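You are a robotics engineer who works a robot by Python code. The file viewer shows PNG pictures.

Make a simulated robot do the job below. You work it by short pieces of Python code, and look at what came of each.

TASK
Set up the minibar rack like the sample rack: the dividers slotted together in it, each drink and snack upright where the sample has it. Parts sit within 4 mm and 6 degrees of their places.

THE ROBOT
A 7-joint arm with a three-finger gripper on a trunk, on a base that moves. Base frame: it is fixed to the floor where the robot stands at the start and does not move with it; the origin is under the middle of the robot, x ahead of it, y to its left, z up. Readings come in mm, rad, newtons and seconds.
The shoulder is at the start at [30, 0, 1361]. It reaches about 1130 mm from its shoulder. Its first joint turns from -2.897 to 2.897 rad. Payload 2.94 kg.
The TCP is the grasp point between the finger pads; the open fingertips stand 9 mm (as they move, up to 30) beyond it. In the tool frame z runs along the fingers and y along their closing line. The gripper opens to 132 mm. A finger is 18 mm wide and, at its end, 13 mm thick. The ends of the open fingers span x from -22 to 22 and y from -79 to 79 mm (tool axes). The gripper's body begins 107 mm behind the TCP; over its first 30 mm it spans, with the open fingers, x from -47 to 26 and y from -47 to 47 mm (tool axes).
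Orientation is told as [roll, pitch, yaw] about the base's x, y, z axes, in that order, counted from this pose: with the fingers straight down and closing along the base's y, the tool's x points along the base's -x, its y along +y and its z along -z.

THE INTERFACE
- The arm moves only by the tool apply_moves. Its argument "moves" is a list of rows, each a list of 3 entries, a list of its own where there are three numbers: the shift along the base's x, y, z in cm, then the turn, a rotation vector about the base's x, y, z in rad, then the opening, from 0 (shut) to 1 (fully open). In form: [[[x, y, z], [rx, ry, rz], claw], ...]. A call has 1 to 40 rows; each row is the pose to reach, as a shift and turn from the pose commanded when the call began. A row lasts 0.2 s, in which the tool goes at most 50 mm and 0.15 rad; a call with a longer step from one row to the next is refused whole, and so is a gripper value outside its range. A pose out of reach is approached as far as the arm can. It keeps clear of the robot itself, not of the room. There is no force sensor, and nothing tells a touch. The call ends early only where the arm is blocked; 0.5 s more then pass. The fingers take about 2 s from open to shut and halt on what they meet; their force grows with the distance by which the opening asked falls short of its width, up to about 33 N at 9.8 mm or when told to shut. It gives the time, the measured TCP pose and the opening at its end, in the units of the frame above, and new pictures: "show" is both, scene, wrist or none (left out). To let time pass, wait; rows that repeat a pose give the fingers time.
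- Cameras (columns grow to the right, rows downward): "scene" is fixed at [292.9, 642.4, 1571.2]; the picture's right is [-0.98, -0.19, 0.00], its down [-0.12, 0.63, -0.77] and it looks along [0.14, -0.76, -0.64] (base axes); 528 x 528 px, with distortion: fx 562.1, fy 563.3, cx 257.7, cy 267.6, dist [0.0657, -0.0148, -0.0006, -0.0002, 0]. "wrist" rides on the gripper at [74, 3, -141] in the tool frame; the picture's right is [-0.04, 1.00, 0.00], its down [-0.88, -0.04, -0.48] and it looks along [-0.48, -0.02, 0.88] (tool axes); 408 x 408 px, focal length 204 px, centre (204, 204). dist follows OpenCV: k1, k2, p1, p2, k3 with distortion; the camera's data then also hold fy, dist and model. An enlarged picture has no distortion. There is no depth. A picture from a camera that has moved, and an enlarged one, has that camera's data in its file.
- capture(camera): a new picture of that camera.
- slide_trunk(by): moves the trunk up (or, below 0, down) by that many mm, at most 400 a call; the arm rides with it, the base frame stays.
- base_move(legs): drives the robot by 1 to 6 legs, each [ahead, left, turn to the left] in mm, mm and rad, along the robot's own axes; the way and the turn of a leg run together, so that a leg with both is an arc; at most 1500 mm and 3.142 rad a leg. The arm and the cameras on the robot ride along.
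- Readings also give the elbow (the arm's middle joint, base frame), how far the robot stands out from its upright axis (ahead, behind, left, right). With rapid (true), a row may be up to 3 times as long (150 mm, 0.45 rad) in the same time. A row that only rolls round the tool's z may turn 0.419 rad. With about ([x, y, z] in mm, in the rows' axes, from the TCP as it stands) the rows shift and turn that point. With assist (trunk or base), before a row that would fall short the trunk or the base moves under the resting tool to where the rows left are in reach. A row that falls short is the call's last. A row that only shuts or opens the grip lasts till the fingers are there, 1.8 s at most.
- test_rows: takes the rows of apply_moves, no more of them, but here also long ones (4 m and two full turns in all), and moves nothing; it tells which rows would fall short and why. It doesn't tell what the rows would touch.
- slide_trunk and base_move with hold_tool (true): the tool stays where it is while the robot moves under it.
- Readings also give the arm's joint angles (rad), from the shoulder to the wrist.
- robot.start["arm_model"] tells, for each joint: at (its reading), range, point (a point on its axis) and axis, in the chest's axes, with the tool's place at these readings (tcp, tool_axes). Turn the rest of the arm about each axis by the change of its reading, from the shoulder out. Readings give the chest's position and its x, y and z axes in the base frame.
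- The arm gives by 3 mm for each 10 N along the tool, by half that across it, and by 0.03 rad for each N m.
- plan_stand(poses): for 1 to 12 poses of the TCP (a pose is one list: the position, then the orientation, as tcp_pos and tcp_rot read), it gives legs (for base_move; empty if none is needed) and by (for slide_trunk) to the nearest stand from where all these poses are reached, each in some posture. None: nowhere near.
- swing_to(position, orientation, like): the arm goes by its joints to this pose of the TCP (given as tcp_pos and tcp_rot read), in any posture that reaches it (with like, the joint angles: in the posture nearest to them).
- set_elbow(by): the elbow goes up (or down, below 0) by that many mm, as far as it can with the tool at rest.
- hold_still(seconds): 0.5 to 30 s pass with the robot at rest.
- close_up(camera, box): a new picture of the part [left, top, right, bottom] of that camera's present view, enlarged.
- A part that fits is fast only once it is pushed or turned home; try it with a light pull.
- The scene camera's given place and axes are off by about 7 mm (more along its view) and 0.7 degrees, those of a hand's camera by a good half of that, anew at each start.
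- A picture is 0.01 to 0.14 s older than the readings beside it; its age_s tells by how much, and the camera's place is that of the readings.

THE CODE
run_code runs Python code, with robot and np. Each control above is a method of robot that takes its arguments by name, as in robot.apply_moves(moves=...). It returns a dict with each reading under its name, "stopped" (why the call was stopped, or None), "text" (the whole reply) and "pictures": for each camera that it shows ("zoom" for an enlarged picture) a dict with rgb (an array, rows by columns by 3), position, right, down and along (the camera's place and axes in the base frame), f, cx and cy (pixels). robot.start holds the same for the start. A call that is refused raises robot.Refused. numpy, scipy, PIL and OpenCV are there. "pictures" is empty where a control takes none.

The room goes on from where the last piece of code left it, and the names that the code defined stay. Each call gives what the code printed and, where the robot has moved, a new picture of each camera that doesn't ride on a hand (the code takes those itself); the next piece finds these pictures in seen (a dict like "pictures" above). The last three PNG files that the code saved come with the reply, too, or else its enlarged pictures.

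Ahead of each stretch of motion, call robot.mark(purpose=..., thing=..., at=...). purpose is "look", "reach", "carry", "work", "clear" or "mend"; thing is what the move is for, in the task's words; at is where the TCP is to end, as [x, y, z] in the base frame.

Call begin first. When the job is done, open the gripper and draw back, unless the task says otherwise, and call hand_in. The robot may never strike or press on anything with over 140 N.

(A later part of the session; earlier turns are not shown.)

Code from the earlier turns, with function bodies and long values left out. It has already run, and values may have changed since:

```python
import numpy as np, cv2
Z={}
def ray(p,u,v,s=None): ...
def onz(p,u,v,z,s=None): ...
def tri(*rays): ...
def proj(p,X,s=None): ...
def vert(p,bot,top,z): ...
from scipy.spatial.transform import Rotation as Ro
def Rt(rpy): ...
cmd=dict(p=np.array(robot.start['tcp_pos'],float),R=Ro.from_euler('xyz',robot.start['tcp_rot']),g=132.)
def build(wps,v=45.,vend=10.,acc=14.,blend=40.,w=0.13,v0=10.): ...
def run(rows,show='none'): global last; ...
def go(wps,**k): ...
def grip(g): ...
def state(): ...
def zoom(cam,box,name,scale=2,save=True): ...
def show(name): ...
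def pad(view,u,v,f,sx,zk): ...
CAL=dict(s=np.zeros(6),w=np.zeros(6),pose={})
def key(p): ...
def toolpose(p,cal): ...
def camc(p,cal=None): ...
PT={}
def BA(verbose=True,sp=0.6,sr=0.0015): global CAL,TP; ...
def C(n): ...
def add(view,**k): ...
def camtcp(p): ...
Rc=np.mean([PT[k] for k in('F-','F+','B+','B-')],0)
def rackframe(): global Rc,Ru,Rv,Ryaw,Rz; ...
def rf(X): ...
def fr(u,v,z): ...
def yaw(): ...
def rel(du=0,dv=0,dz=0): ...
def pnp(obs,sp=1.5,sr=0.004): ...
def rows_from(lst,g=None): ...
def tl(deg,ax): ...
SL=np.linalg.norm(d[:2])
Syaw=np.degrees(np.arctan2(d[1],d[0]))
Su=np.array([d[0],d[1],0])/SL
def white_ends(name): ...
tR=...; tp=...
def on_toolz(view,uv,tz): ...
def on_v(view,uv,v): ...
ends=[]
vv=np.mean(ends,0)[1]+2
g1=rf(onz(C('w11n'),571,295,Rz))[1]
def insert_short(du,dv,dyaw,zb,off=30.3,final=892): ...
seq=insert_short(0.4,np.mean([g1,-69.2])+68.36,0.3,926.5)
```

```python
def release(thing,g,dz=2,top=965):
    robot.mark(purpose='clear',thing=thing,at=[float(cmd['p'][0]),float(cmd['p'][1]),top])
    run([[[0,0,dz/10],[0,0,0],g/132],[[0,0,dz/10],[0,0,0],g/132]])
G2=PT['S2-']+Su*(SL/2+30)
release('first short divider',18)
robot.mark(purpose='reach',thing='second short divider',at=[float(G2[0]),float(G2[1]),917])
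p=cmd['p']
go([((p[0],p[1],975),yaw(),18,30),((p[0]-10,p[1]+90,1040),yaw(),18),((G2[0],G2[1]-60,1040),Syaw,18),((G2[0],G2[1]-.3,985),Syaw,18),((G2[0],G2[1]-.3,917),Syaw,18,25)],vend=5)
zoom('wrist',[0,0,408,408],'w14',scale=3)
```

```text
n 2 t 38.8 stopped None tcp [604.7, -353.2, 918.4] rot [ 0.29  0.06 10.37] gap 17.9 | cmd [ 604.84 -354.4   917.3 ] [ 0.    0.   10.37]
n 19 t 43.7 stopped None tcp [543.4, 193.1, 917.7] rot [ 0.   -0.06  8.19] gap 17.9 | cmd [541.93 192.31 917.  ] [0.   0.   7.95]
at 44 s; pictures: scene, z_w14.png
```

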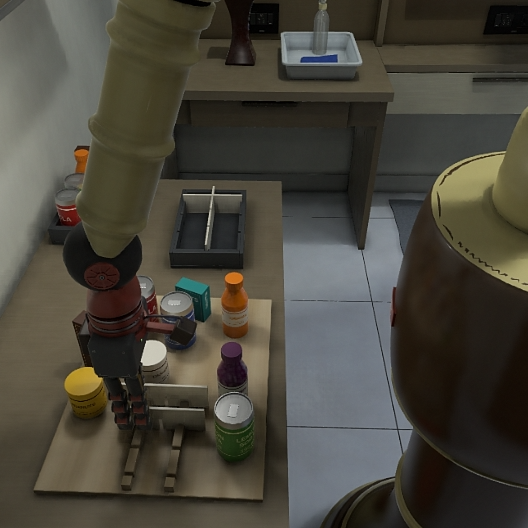

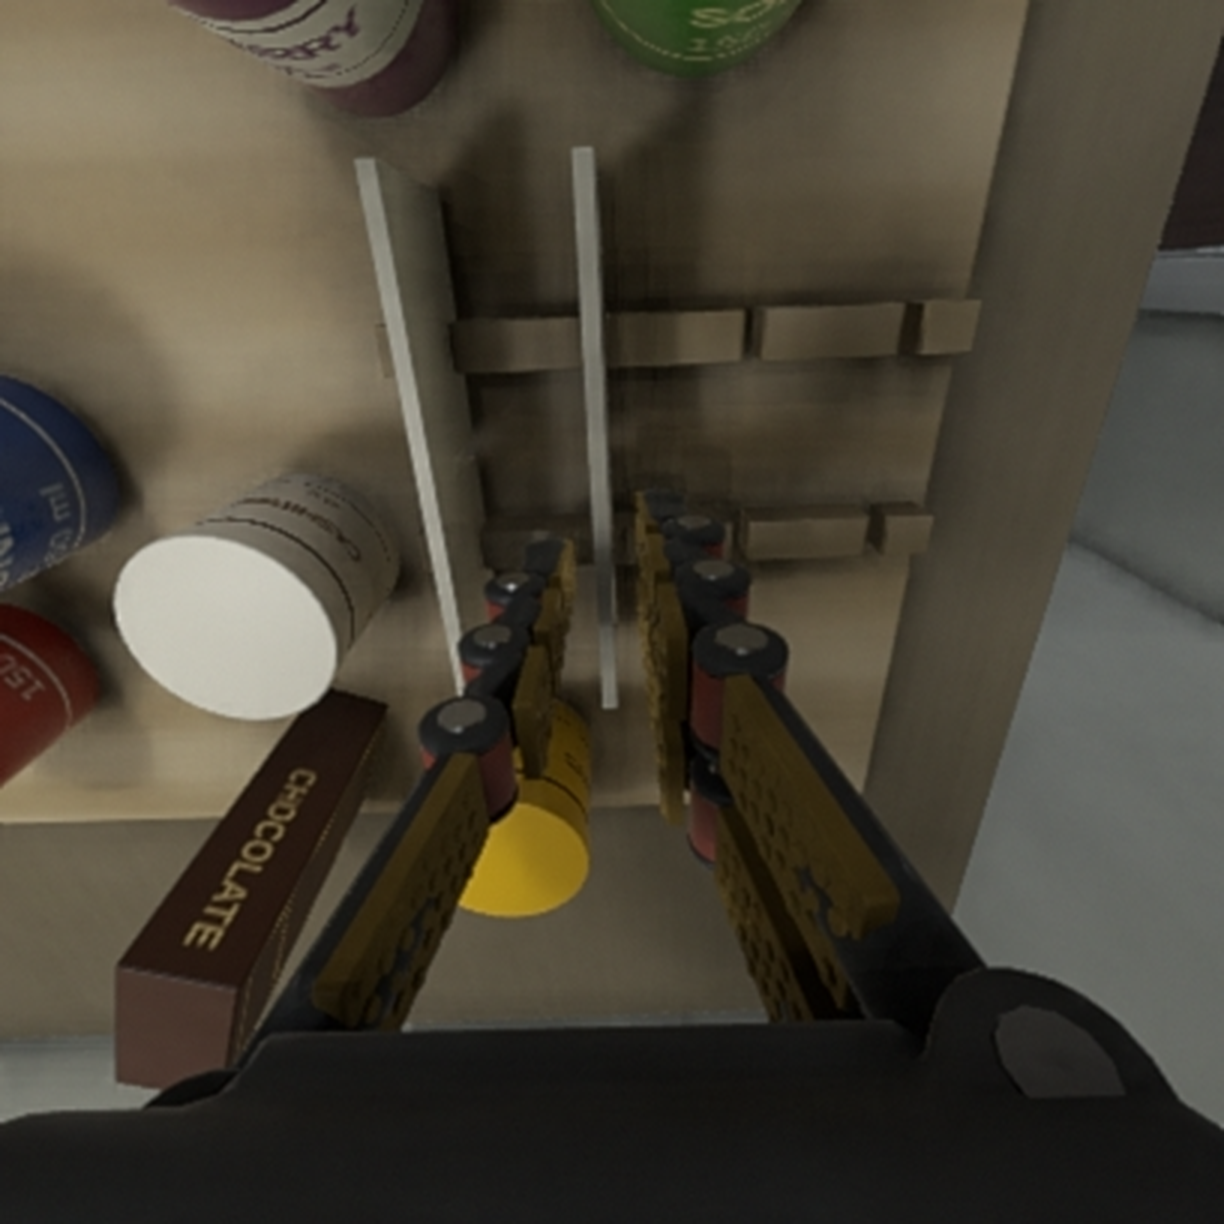

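```python
def circ(view,pts,z):
    X=np.array([onz(C(view),u,v,z)[:2] for u,v in pts]);A=np.c_[2*X,np.ones(len(X))];s=np.linalg.lstsq(A,(X**2).sum(1),rcond=None)[0];r=np.sqrt(s[2]+s[0]**2+s[1]**2)
    return s[:2],r,np.linalg.norm(X-s[:2],axis=1)-r
def circ_mask(view,seed,z,tol=18):
    p=Z[view];s=p['scale'];im=cv2.GaussianBlur(p['rgb'],(3,3),0);m=np.zeros((im.shape[0]+2,im.shape[1]+2),np.uint8)
    cv2.floodFill(im.copy(),m,(int(seed[0]/s),int(seed[1]/s)),0,(tol,)*3,(tol,)*3,4|cv2.FLOODFILL_MASK_ONLY|cv2.FLOODFILL_FIXED_RANGE|(1<<8))
    c=max(cv2.findContours(m[1:-1,1:-1].copy(),cv2.RETR_EXTERNAL,cv2.CHAIN_APPROX_NONE)[0],key=len)[:,0]
    c0,r,e=circ(view,(c+.5)*s-.5,z);return c0,r,e.std()
print(circ_mask('w14',(230,625),927.8))
print(circ('w14',[(114,600),(190,535),(336,655),(260,719)],927.8))
e=[on_toolz('w14',uv,-0.5) for uv in[(582,148),(610,708)]];print(e);off=(e[0][0]+e[1][0])/2
grip(0)
T=fr(off,-18.0,970)-np.array([0,1.8,2.0])
robot.mark(purpose='carry',thing='second short divider',at=[float(T[0]),float(T[1]),920])
p=cmd['p']
go([((p[0],p[1],965),yaw(),0,25),((p[0]+2,p[1]-15,1068),yaw(),0),((T[0]-8,T[1]+110,1068),Ryaw+.2,0),((T[0],T[1],1020),Ryaw+.2,0),(T,Ryaw+.2,0)],blend=45,vend=5)
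zoom('wrist',[0,0,408,408],'w15',scale=3)
zoom('scene',[150,150,270,270],'sg15')
```

```text
(array([555.53, 101.42]), np.float64(24.772185454998954), np.float64(0.24150734376091834))
(array([555.79, 101.54]), np.float64(25.908028428117742), array([-0.02,  0.02, -0.02,  0.02]))
[array([94.42,  0.1 , -0.5 ]), array([-32.69,  -0.31,  -0.5 ])]
n 1 t 44.9 stopped None tcp [543.7, 192.9, 917.9] rot [0.   0.06 8.19] gap 4.0 | cmd [541.93 192.31 917.  ] [0.   0.   7.95]
n 18 t 49.6 stopped None tcp [596.9, -301.4, 970.3] rot [ 0.17  0.06 10.08] gap 4.0 | cmd [ 596.2 -303.7  968. ] [ 0.    0.   10.27]
at 50 s; pictures: scene, z_w15.png, z_sg15.png
```

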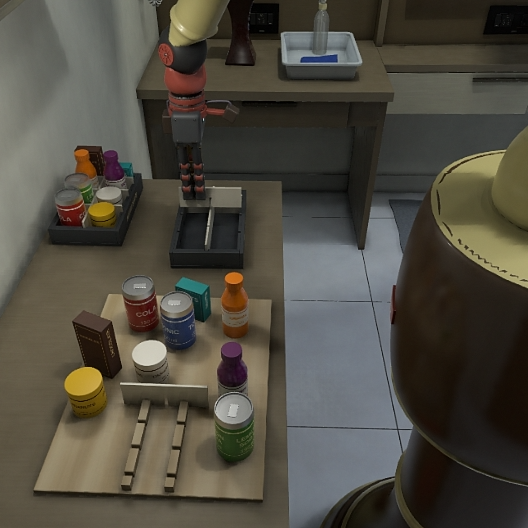

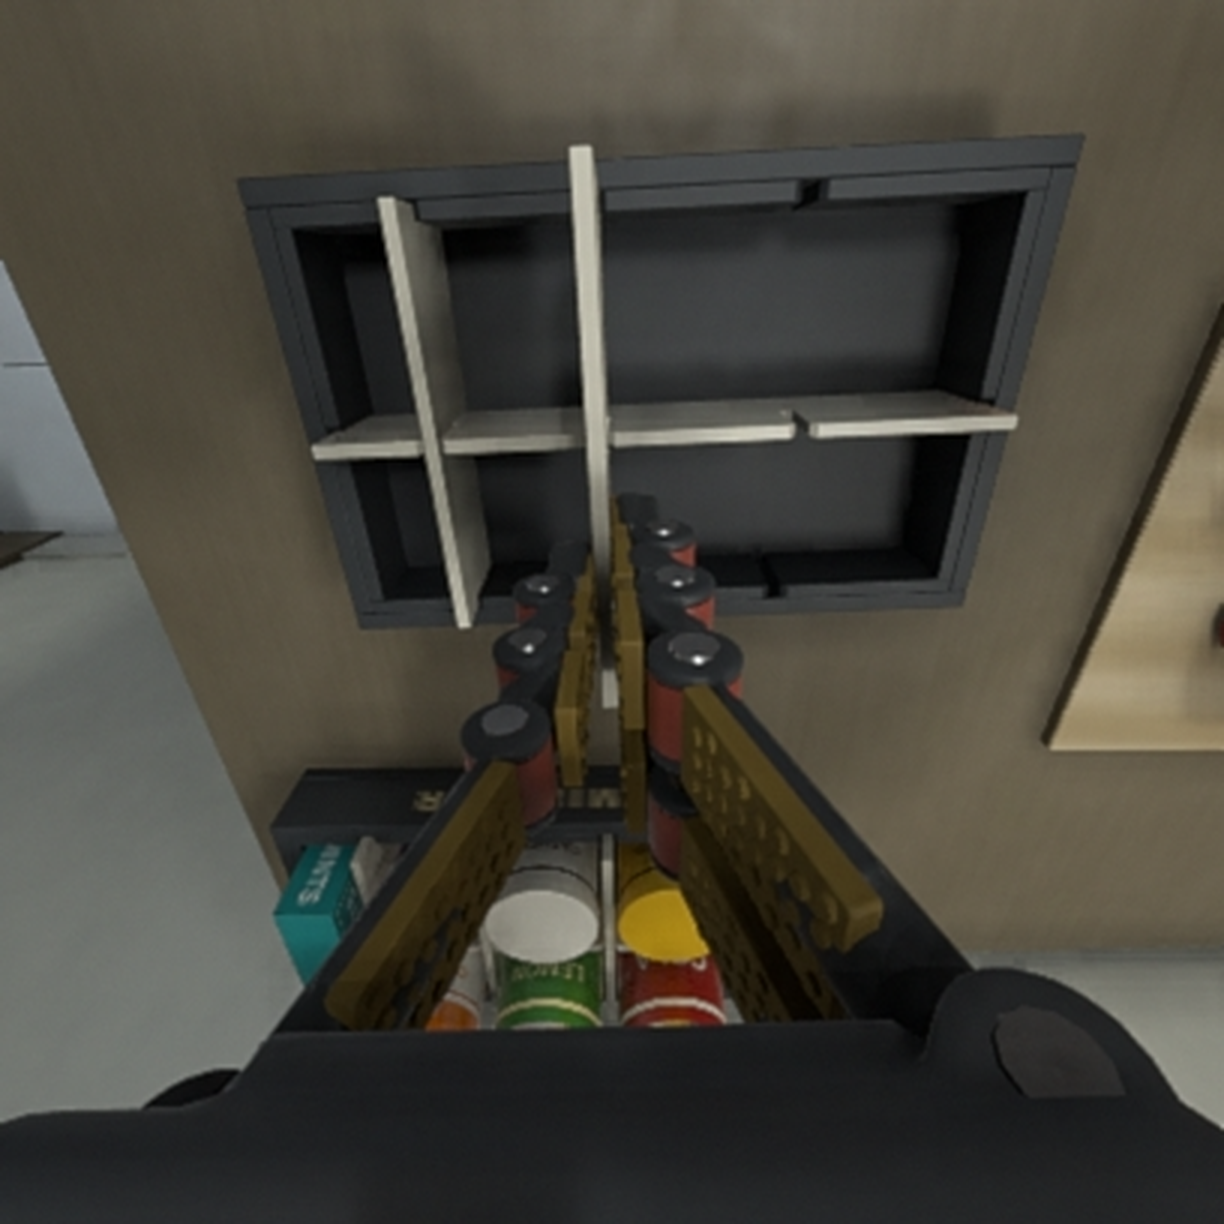

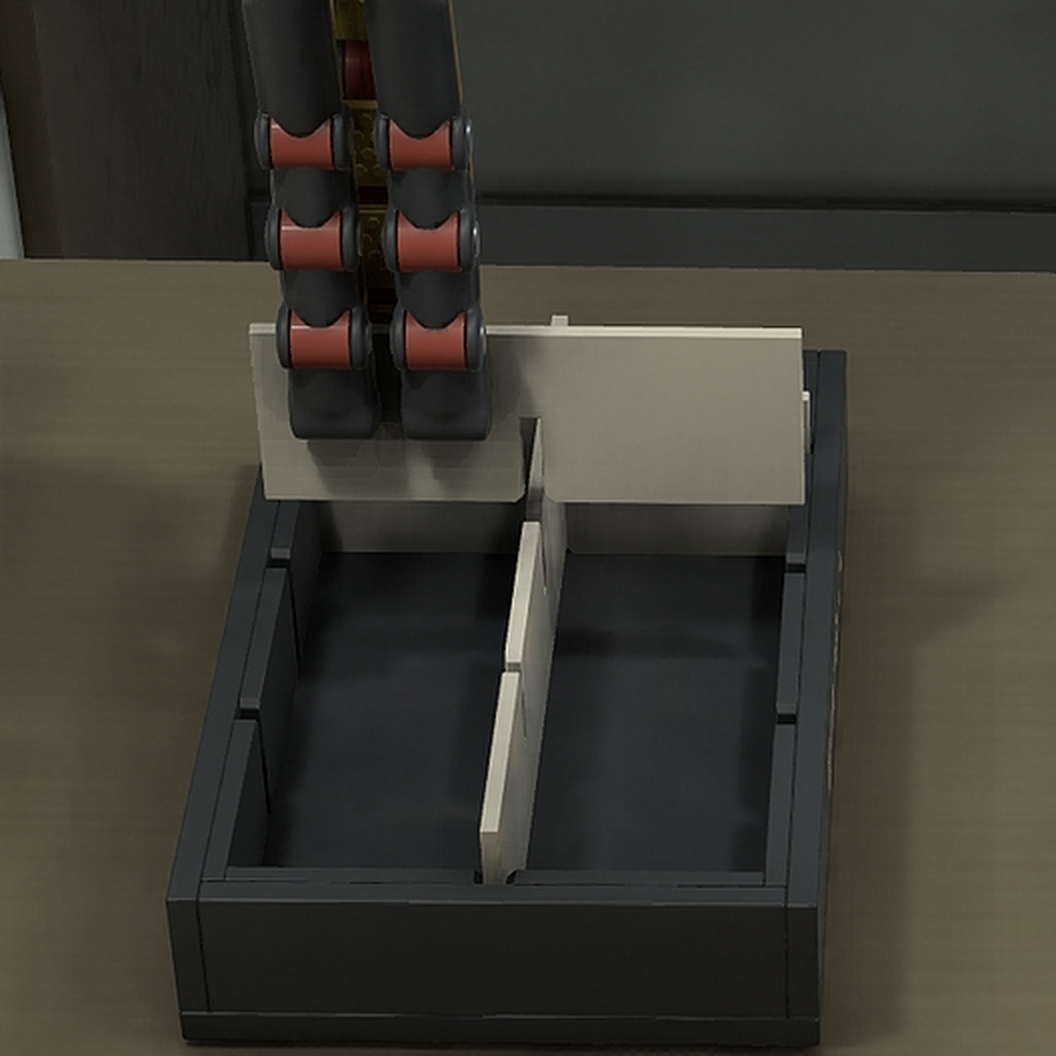

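```python
tp,tR=pnp([('w15','F-',238,180),('w15','B-',360,629),('w15','B+',962,604),('w15','F+',1085,134),('w15','iF-',292,228),('w15','iF+',1027,191),('w15','gF3',812,191),('w15','gB3',775,592)])
ends=[]
for uv in[(581,146),(611,707)]:
    t=on_toolz('w15',uv,-0.6);X=tp+tR@t;print(t,rf(X),rf(X+46*tR[:,2]));ends.append(rf(X+46*tR[:,2]))
vv=np.mean(ends,0)[1]+2
for n,uv in dict(bl=(266,498),br=(804,504),tl=(249,332),tr=(802,336),slot=(530,418)).items():print(n,on_v('sg15',uv,vv))
print([rf(onz(C('w15'),*uv,920.3)) for uv in[(386,198),(464,626),(804,431),(313,454),(1017,422)]])
```

```text
pose corr [-0.63 -0.3  -0.76] [-0.04 -0.04 -0.05] res [ 0.04 -0.59  0.27  0.07 -0.04  0.64 -0.61  0.24  0.05  0.32 -0.14 -0.09
  0.34 -0.52  0.14 -0.29]
[94.7  -0.06 -0.6 ] [-63.74 -17.81 970.19] [-63.76 -17.71 924.19]
[-32.28  -0.01  -0.6 ] [ 63.25 -17.85 970.12] [ 63.23 -17.75 924.12]
bl [ 62.62 -15.73 925.09]
br [-63.87 -15.73 924.79]
tl [ 62.64 -15.73 970.43]
tr [-64.17 -15.73 970.67]
slot [ -0.66 -15.73 947.9 ]
[array([-62.99, -70.01, 920.3 ]), array([ 63.14, -69.91, 920.3 ]), array([  0.29,  43.22, 920.3 ]), array([   0.84, -106.57,  920.3 ]), array([  0.35, 106.88, 920.3 ])]
at 50 s; pictures: none, as the robot has not moved
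```

```python
r=run(rows_from(insert_short(0.4,-0.2,0.0,924.5,off=31.2)))
if r['tcp_pos'][2]-cmd['p'][2]<3.8 and abs(r['tcp_rot'][1])<0.012:
    go([(rel(0,0,-19.6),cmd['R'],0)],v=8,v0=6,vend=2.5)
zoom('wrist',[0,0,408,408],'w16',scale=3)
zoom('scene',[150,150,270,270],'sg16')
```

```text
n 10 t 52.0 stopped None tcp [596.5, -302.7, 938.3] rot [ 0.23 -0.17 10.2 ] gap 4.0 | cmd [ 596.63 -303.83  935.5 ] [ 0.    0.   10.27]
n 7 t 53.6 stopped None tcp [598.1, -302.3, 919.0] rot [ 0.29 -0.06 10.2 ] gap 4.0 | cmd [ 596.63 -303.83  915.9 ] [ 0.    0.   10.27]
at 54 s; pictures: scene, z_w16.png, z_sg16.png
```

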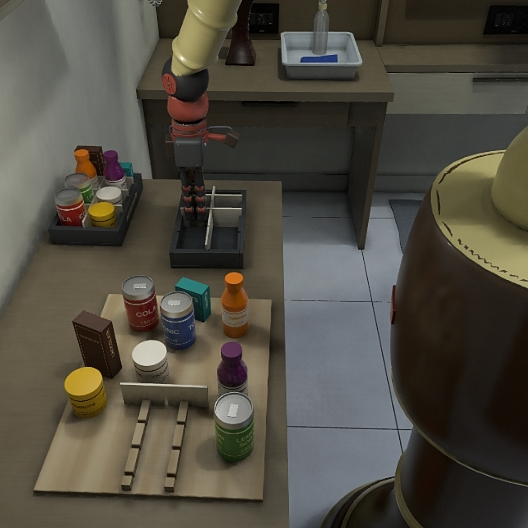

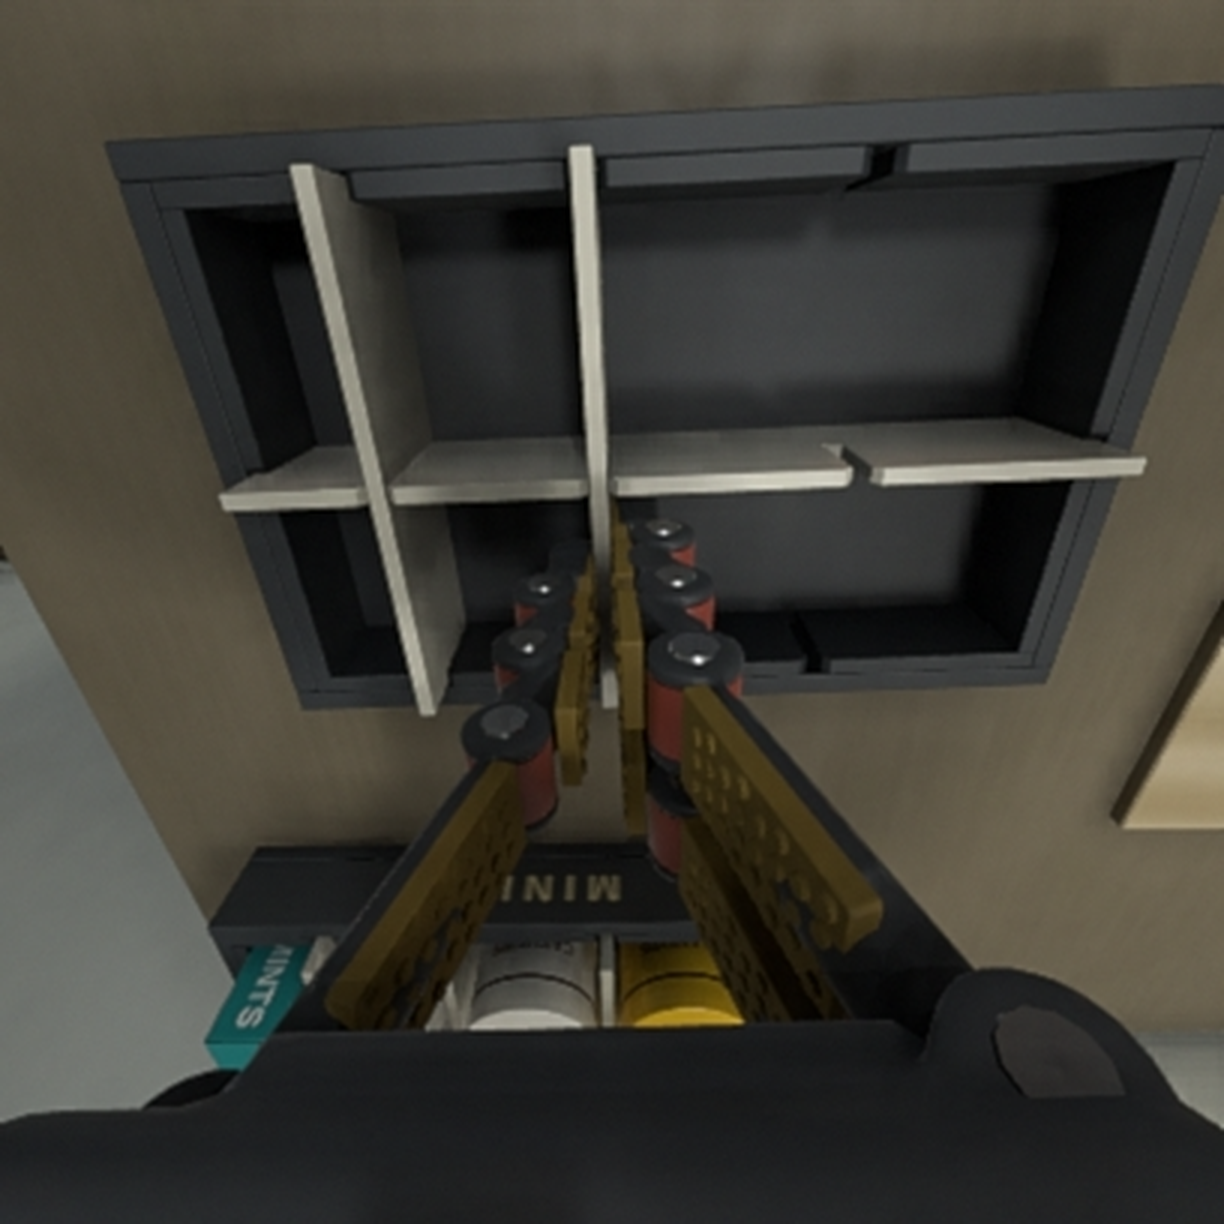

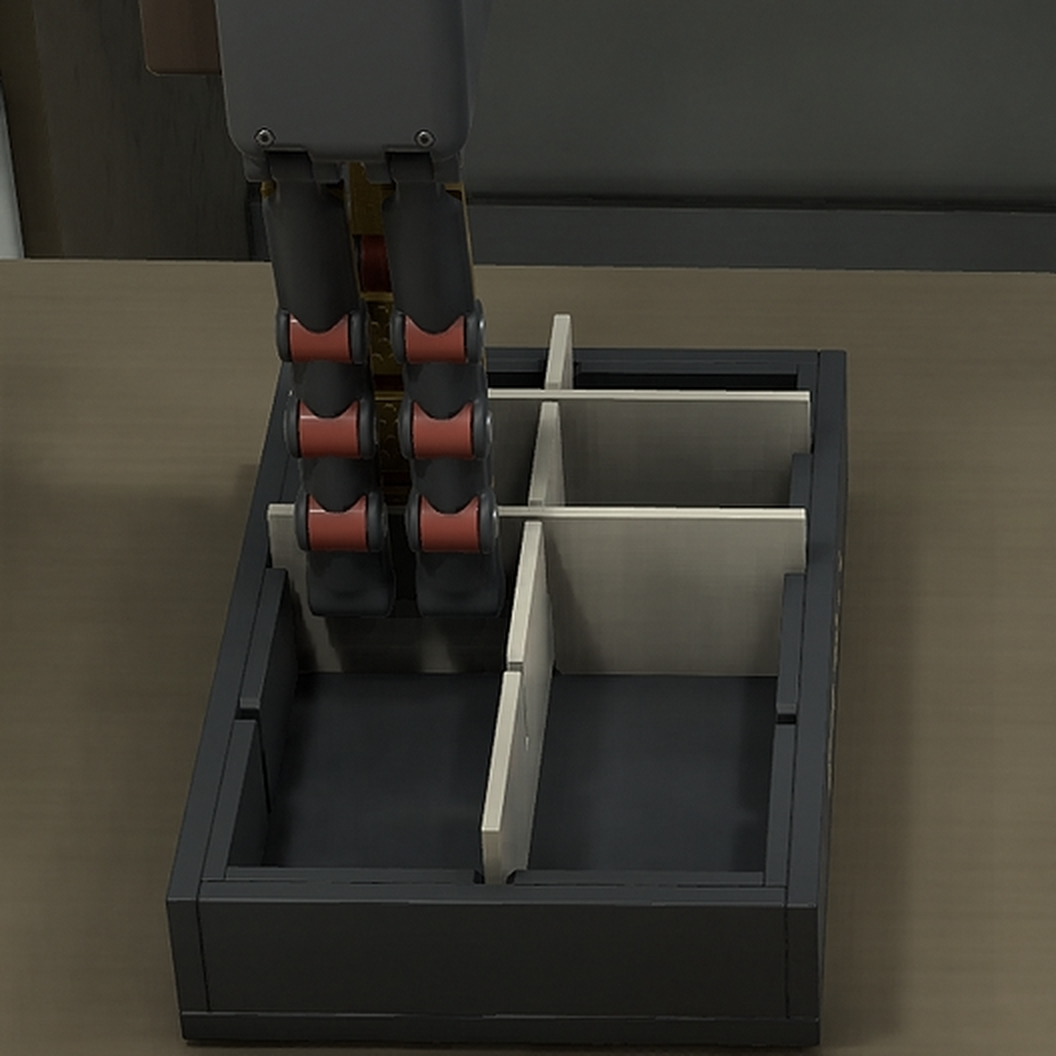

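```python
G1=PT['S1-']+Su*(SL/2-31)
release('second short divider',18)
robot.mark(purpose='reach',thing='third short divider',at=[float(G1[0]),float(G1[1]),917])
p=cmd['p']
go([((p[0],p[1],975),yaw(),18,30),((p[0]-15,p[1]+90,1045),yaw(),18),((G1[0]+8,G1[1]-50,1045),Syaw,18),((G1[0]-.5,G1[1]-.5,990),Syaw,18),((G1[0]-.5,G1[1]-.5,917),Syaw,18,25)],vend=5)
zoom('wrist',[0,0,408,408],'w17',scale=3)
```

```text
n 2 t 54.6 stopped None tcp [597.9, -302.5, 919.1] rot [ 0.29 -0.06 10.2 ] gap 17.9 | cmd [ 596.63 -303.83  917.9 ] [ 0.    0.   10.27]
n 17 t 59.2 stopped None tcp [485.6, 145.7, 917.9] rot [ 0.   -0.06  7.96] gap 17.9 | cmd [486.57 144.22 917.  ] [0.   0.   7.95]
at 59 s; pictures: scene, z_w17.png
```

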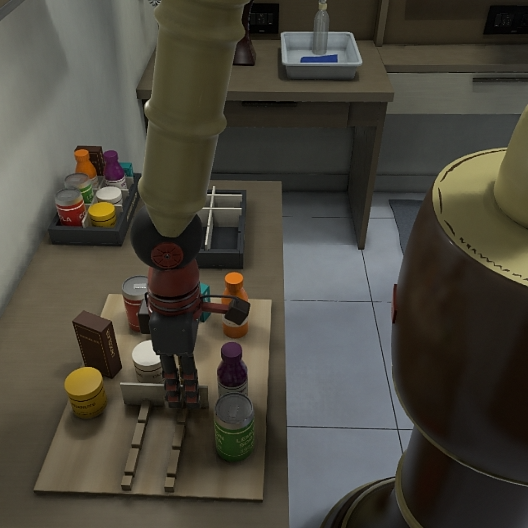

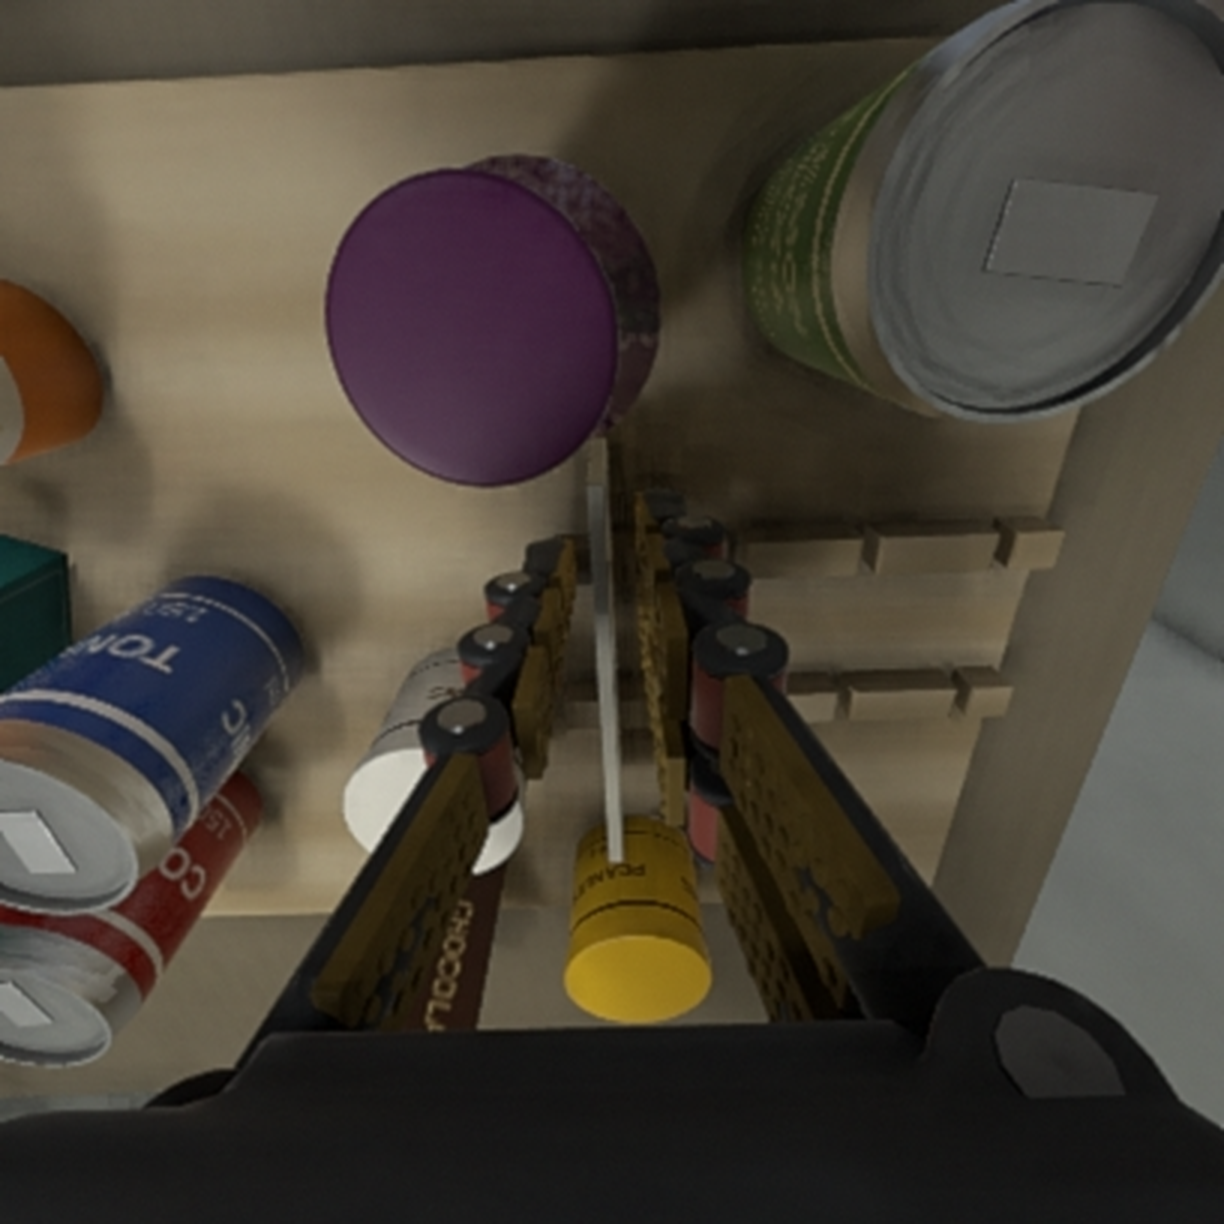

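```python
e=[on_toolz('w17',uv,-0.6) for uv in[(598,485),(616,861)]];print(e);off=(e[0][0]+e[1][0])/2
print('berry',circ('w17',[(326,310),(455,169),(617,335),(485,486),(368,203),(570,230)],991),'lemon',onz(C('w17'),1068,234,958))
grip(0)
T=fr(off,42.9,970)-np.array([0,1.8,2.0])
robot.mark(purpose='carry',thing='third short divider',at=[float(T[0]),float(T[1]),920])
p=cmd['p']
go([((p[0],p[1],965),yaw(),0,25),((p[0]+8,p[1]-5,1072),yaw(),0),((T[0]-6,T[1]+100,1072),Ryaw+.2,0),((T[0],T[1],1020),Ryaw+.2,0),(T,Ryaw+.2,0)],blend=40,vend=5)
zoom('wrist',[0,0,408,408],'w18',scale=3)
zoom('scene',[150,150,270,270],'sg18')
```

```text
[array([31.52, -0.3 , -0.6 ]), array([-95.34,  -1.05,  -0.6 ])]
berry (array([419.73, 127.  ]), np.float64(14.260614540140699), array([-0.08,  0.09,  0.15, -0.01,  0.09, -0.25])) lemon [400.94 202.33 958.  ]
n 1 t 60.8 stopped None tcp [485.8, 145.4, 918.2] rot [-0.11  0.06  7.96] gap 4.1 | cmd [486.57 144.22 917.  ] [0.   0.   7.95]
n 16 t 65.1 stopped None tcp [522.5, -253.3, 970.0] rot [-0.17  0.   10.26] gap 4.1 | cmd [ 523.74 -254.72  968.  ] [ 0.    0.   10.27]
at 65 s; pictures: scene, z_w18.png, z_sg18.png
```

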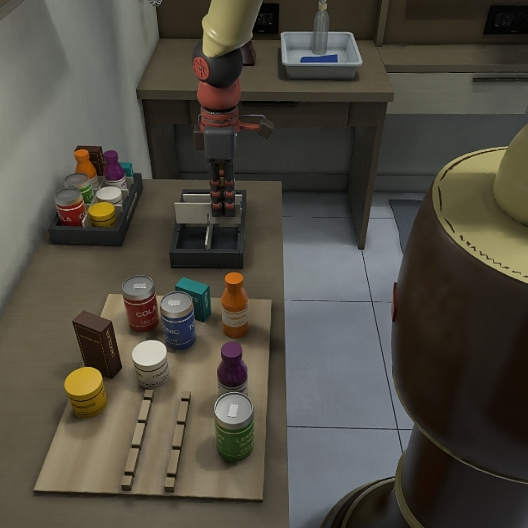

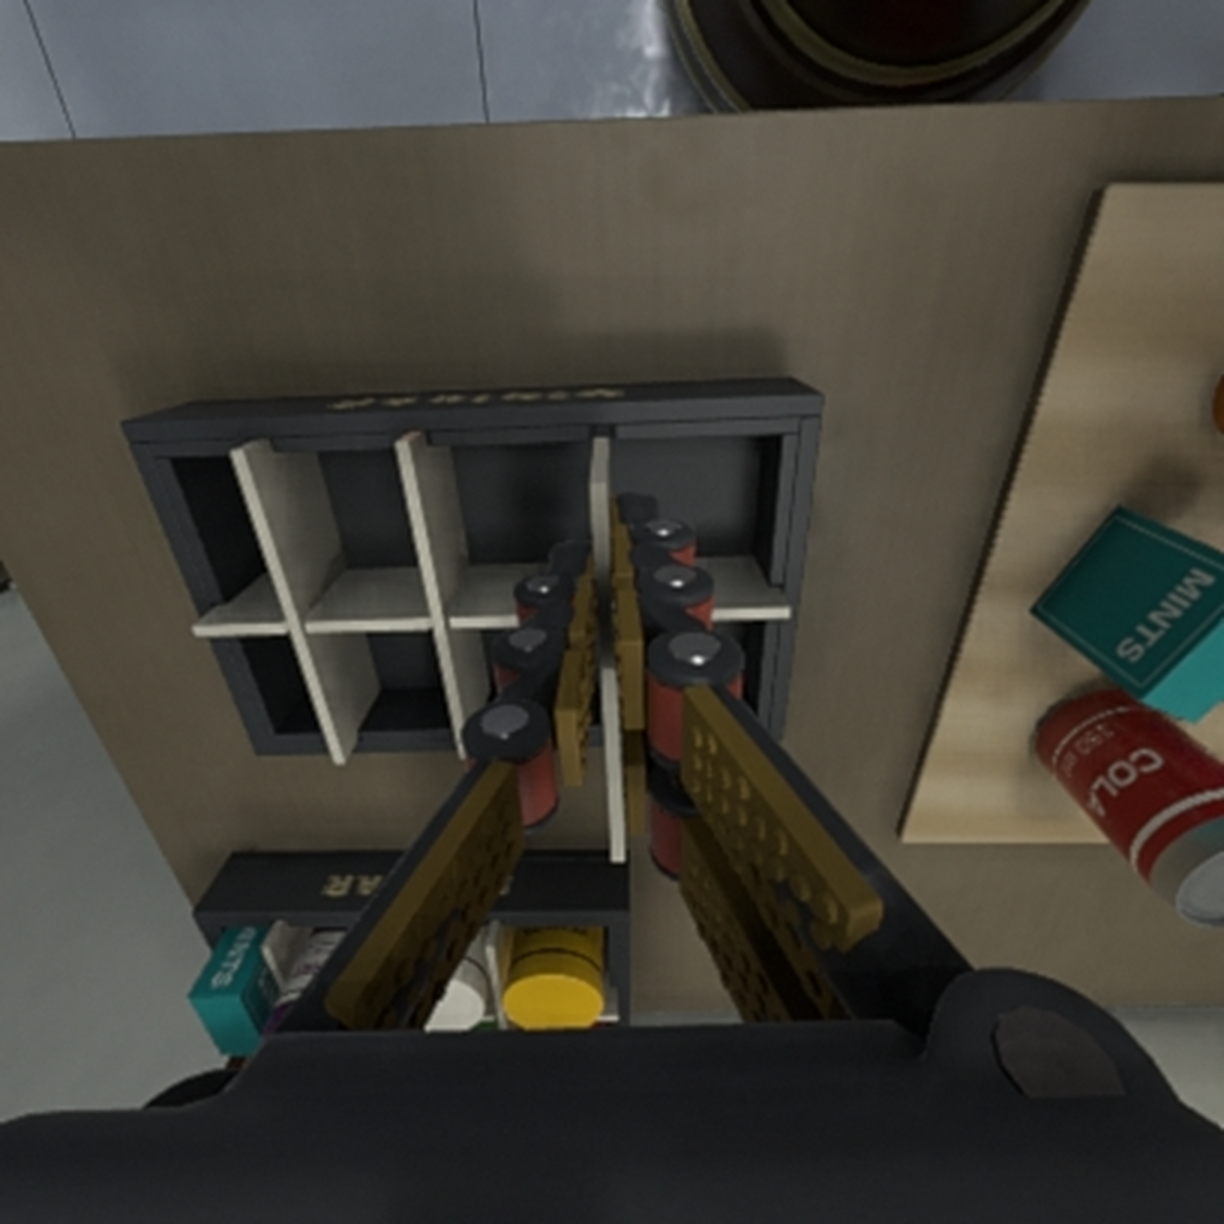

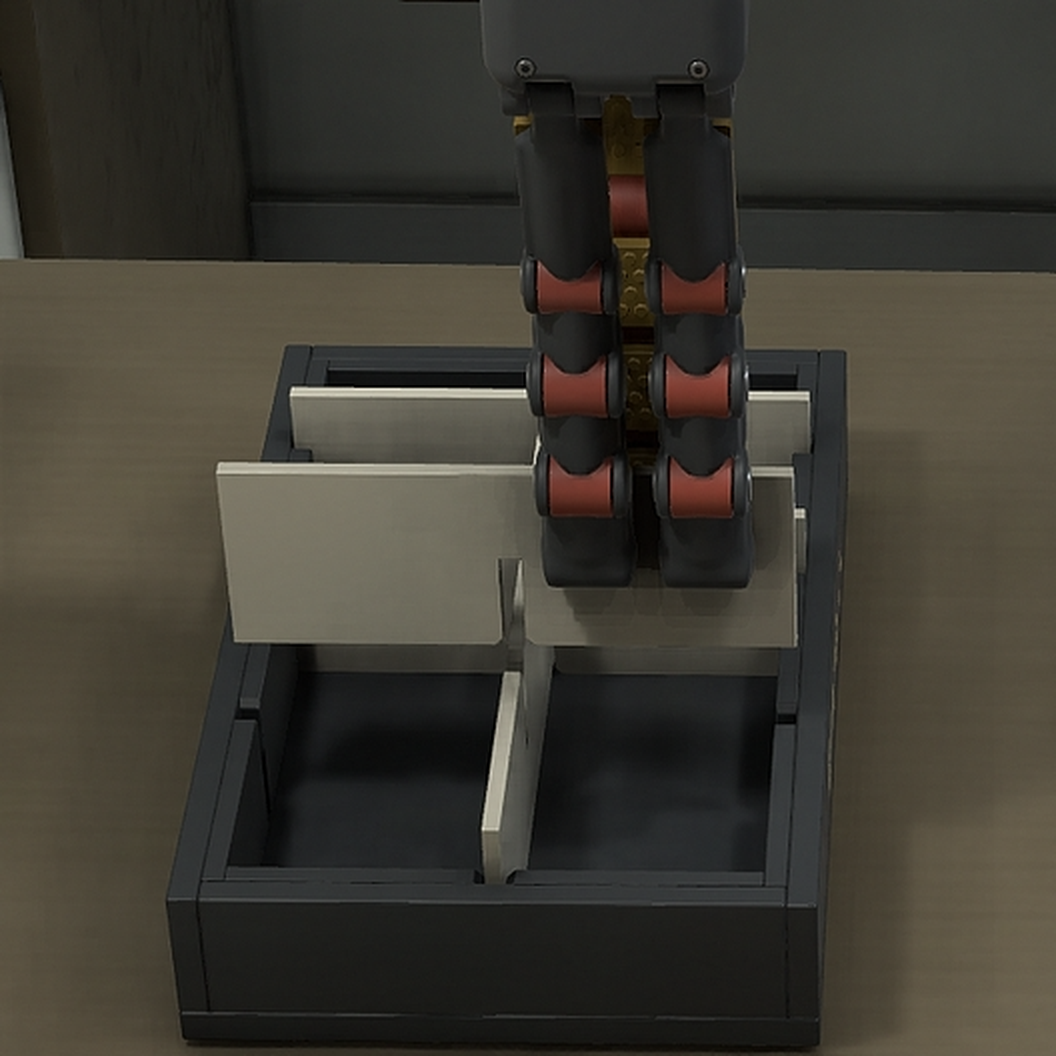

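```python
tp,tR=pnp([('w18','F-',122,424),('w18','B-',256,755),('w18','F+',823,395),('w18','iF-',169,458),('w18','iF+',783,433),('w18','gF3',601,432),('w18','botF+',795,378)])
ends=[]
for uv in[(599,483),(618,860)]:
    t=on_toolz('w18',uv,-0.6);X=tp+tR@t;print(t,rf(X),rf(X+46*tR[:,2]));ends.append(rf(X+46*tR[:,2]))
vv=np.mean(ends,0)[1]+2
for n,uv in dict(bl=(235,642),br=(797,646),tl=(217,472),tr=(794,477),slot=(510,559)).items():print(n,on_v('sg18',uv,vv))
print([rf(onz(C('sg18'),*uv,Rz)) for uv in[(238,712),(799,716)]])
print(tri(ray(C('w18'),601,437),ray(C('sg18'),797,642)),rf(tri(ray(C('w18'),601,437),ray(C('sg18'),797,642))[0]))
```

```text
pose corr [0.93 0.78 0.63] [-0.05 -0.04  0.01] res [-0.46 -0.35  0.37  0.45  0.21 -0.05  0.15  0.11  0.1   0.43  0.77  0.21
 -0.87 -0.18]
[31.98 -0.04 -0.6 ] [-64.13  43.2  971.21] [-64.11  43.02 925.21]
[-94.89  -0.38  -0.6 ] [ 62.74  43.3  971.28] [ 62.76  43.12 925.28]
bl [ 62.23  45.07 926.57]
br [-64.5   45.07 926.93]
tl [ 62.11  45.07 972.06]
tr [-64.62  45.07 972.12]
slot [ -1.07  45.07 949.78]
[array([ 63.53,  43.82, 906.22]), array([-64.53,  43.3 , 906.22])]
(array([ 491.63, -258.76,  926.36]), [0.1472928809160094, 0.1472928809161349]) [-64.55  42.76 926.36]
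at 65 s; pictures: none, as the robot has not moved
```

```python
r=run(rows_from(insert_short(0.75,-0.1,0.0,925.7,off=-31.5)))
if r['tcp_pos'][2]-cmd['p'][2]<3.8 and abs(r['tcp_rot'][1])<0.012:
    go([(rel(0,0,-19.3),cmd['R'],0)],v=8,v0=6,vend=2.5)
zoom('wrist',[0,0,408,408],'w19',scale=3)
zoom('scene',[150,150,270,270],'sg19')
zoom('scene',[55,260,275,480],'items2')
```

```text
n 10 t 67.4 stopped None tcp [525.1, -252.5, 935.4] rot [-0.17  0.11 10.26] gap 4.1 | cmd [ 524.5  -254.69  934.3 ] [ 0.    0.   10.27]
n 7 t 69.2 stopped None tcp [525.0, -254.2, 917.7] rot [-0.17  0.   10.26] gap 4.1 | cmd [ 524.5  -254.69  915.  ] [ 0.    0.   10.27]
at 69 s; pictures: scene, z_w19.png, z_sg19.png, z_items2.png
```

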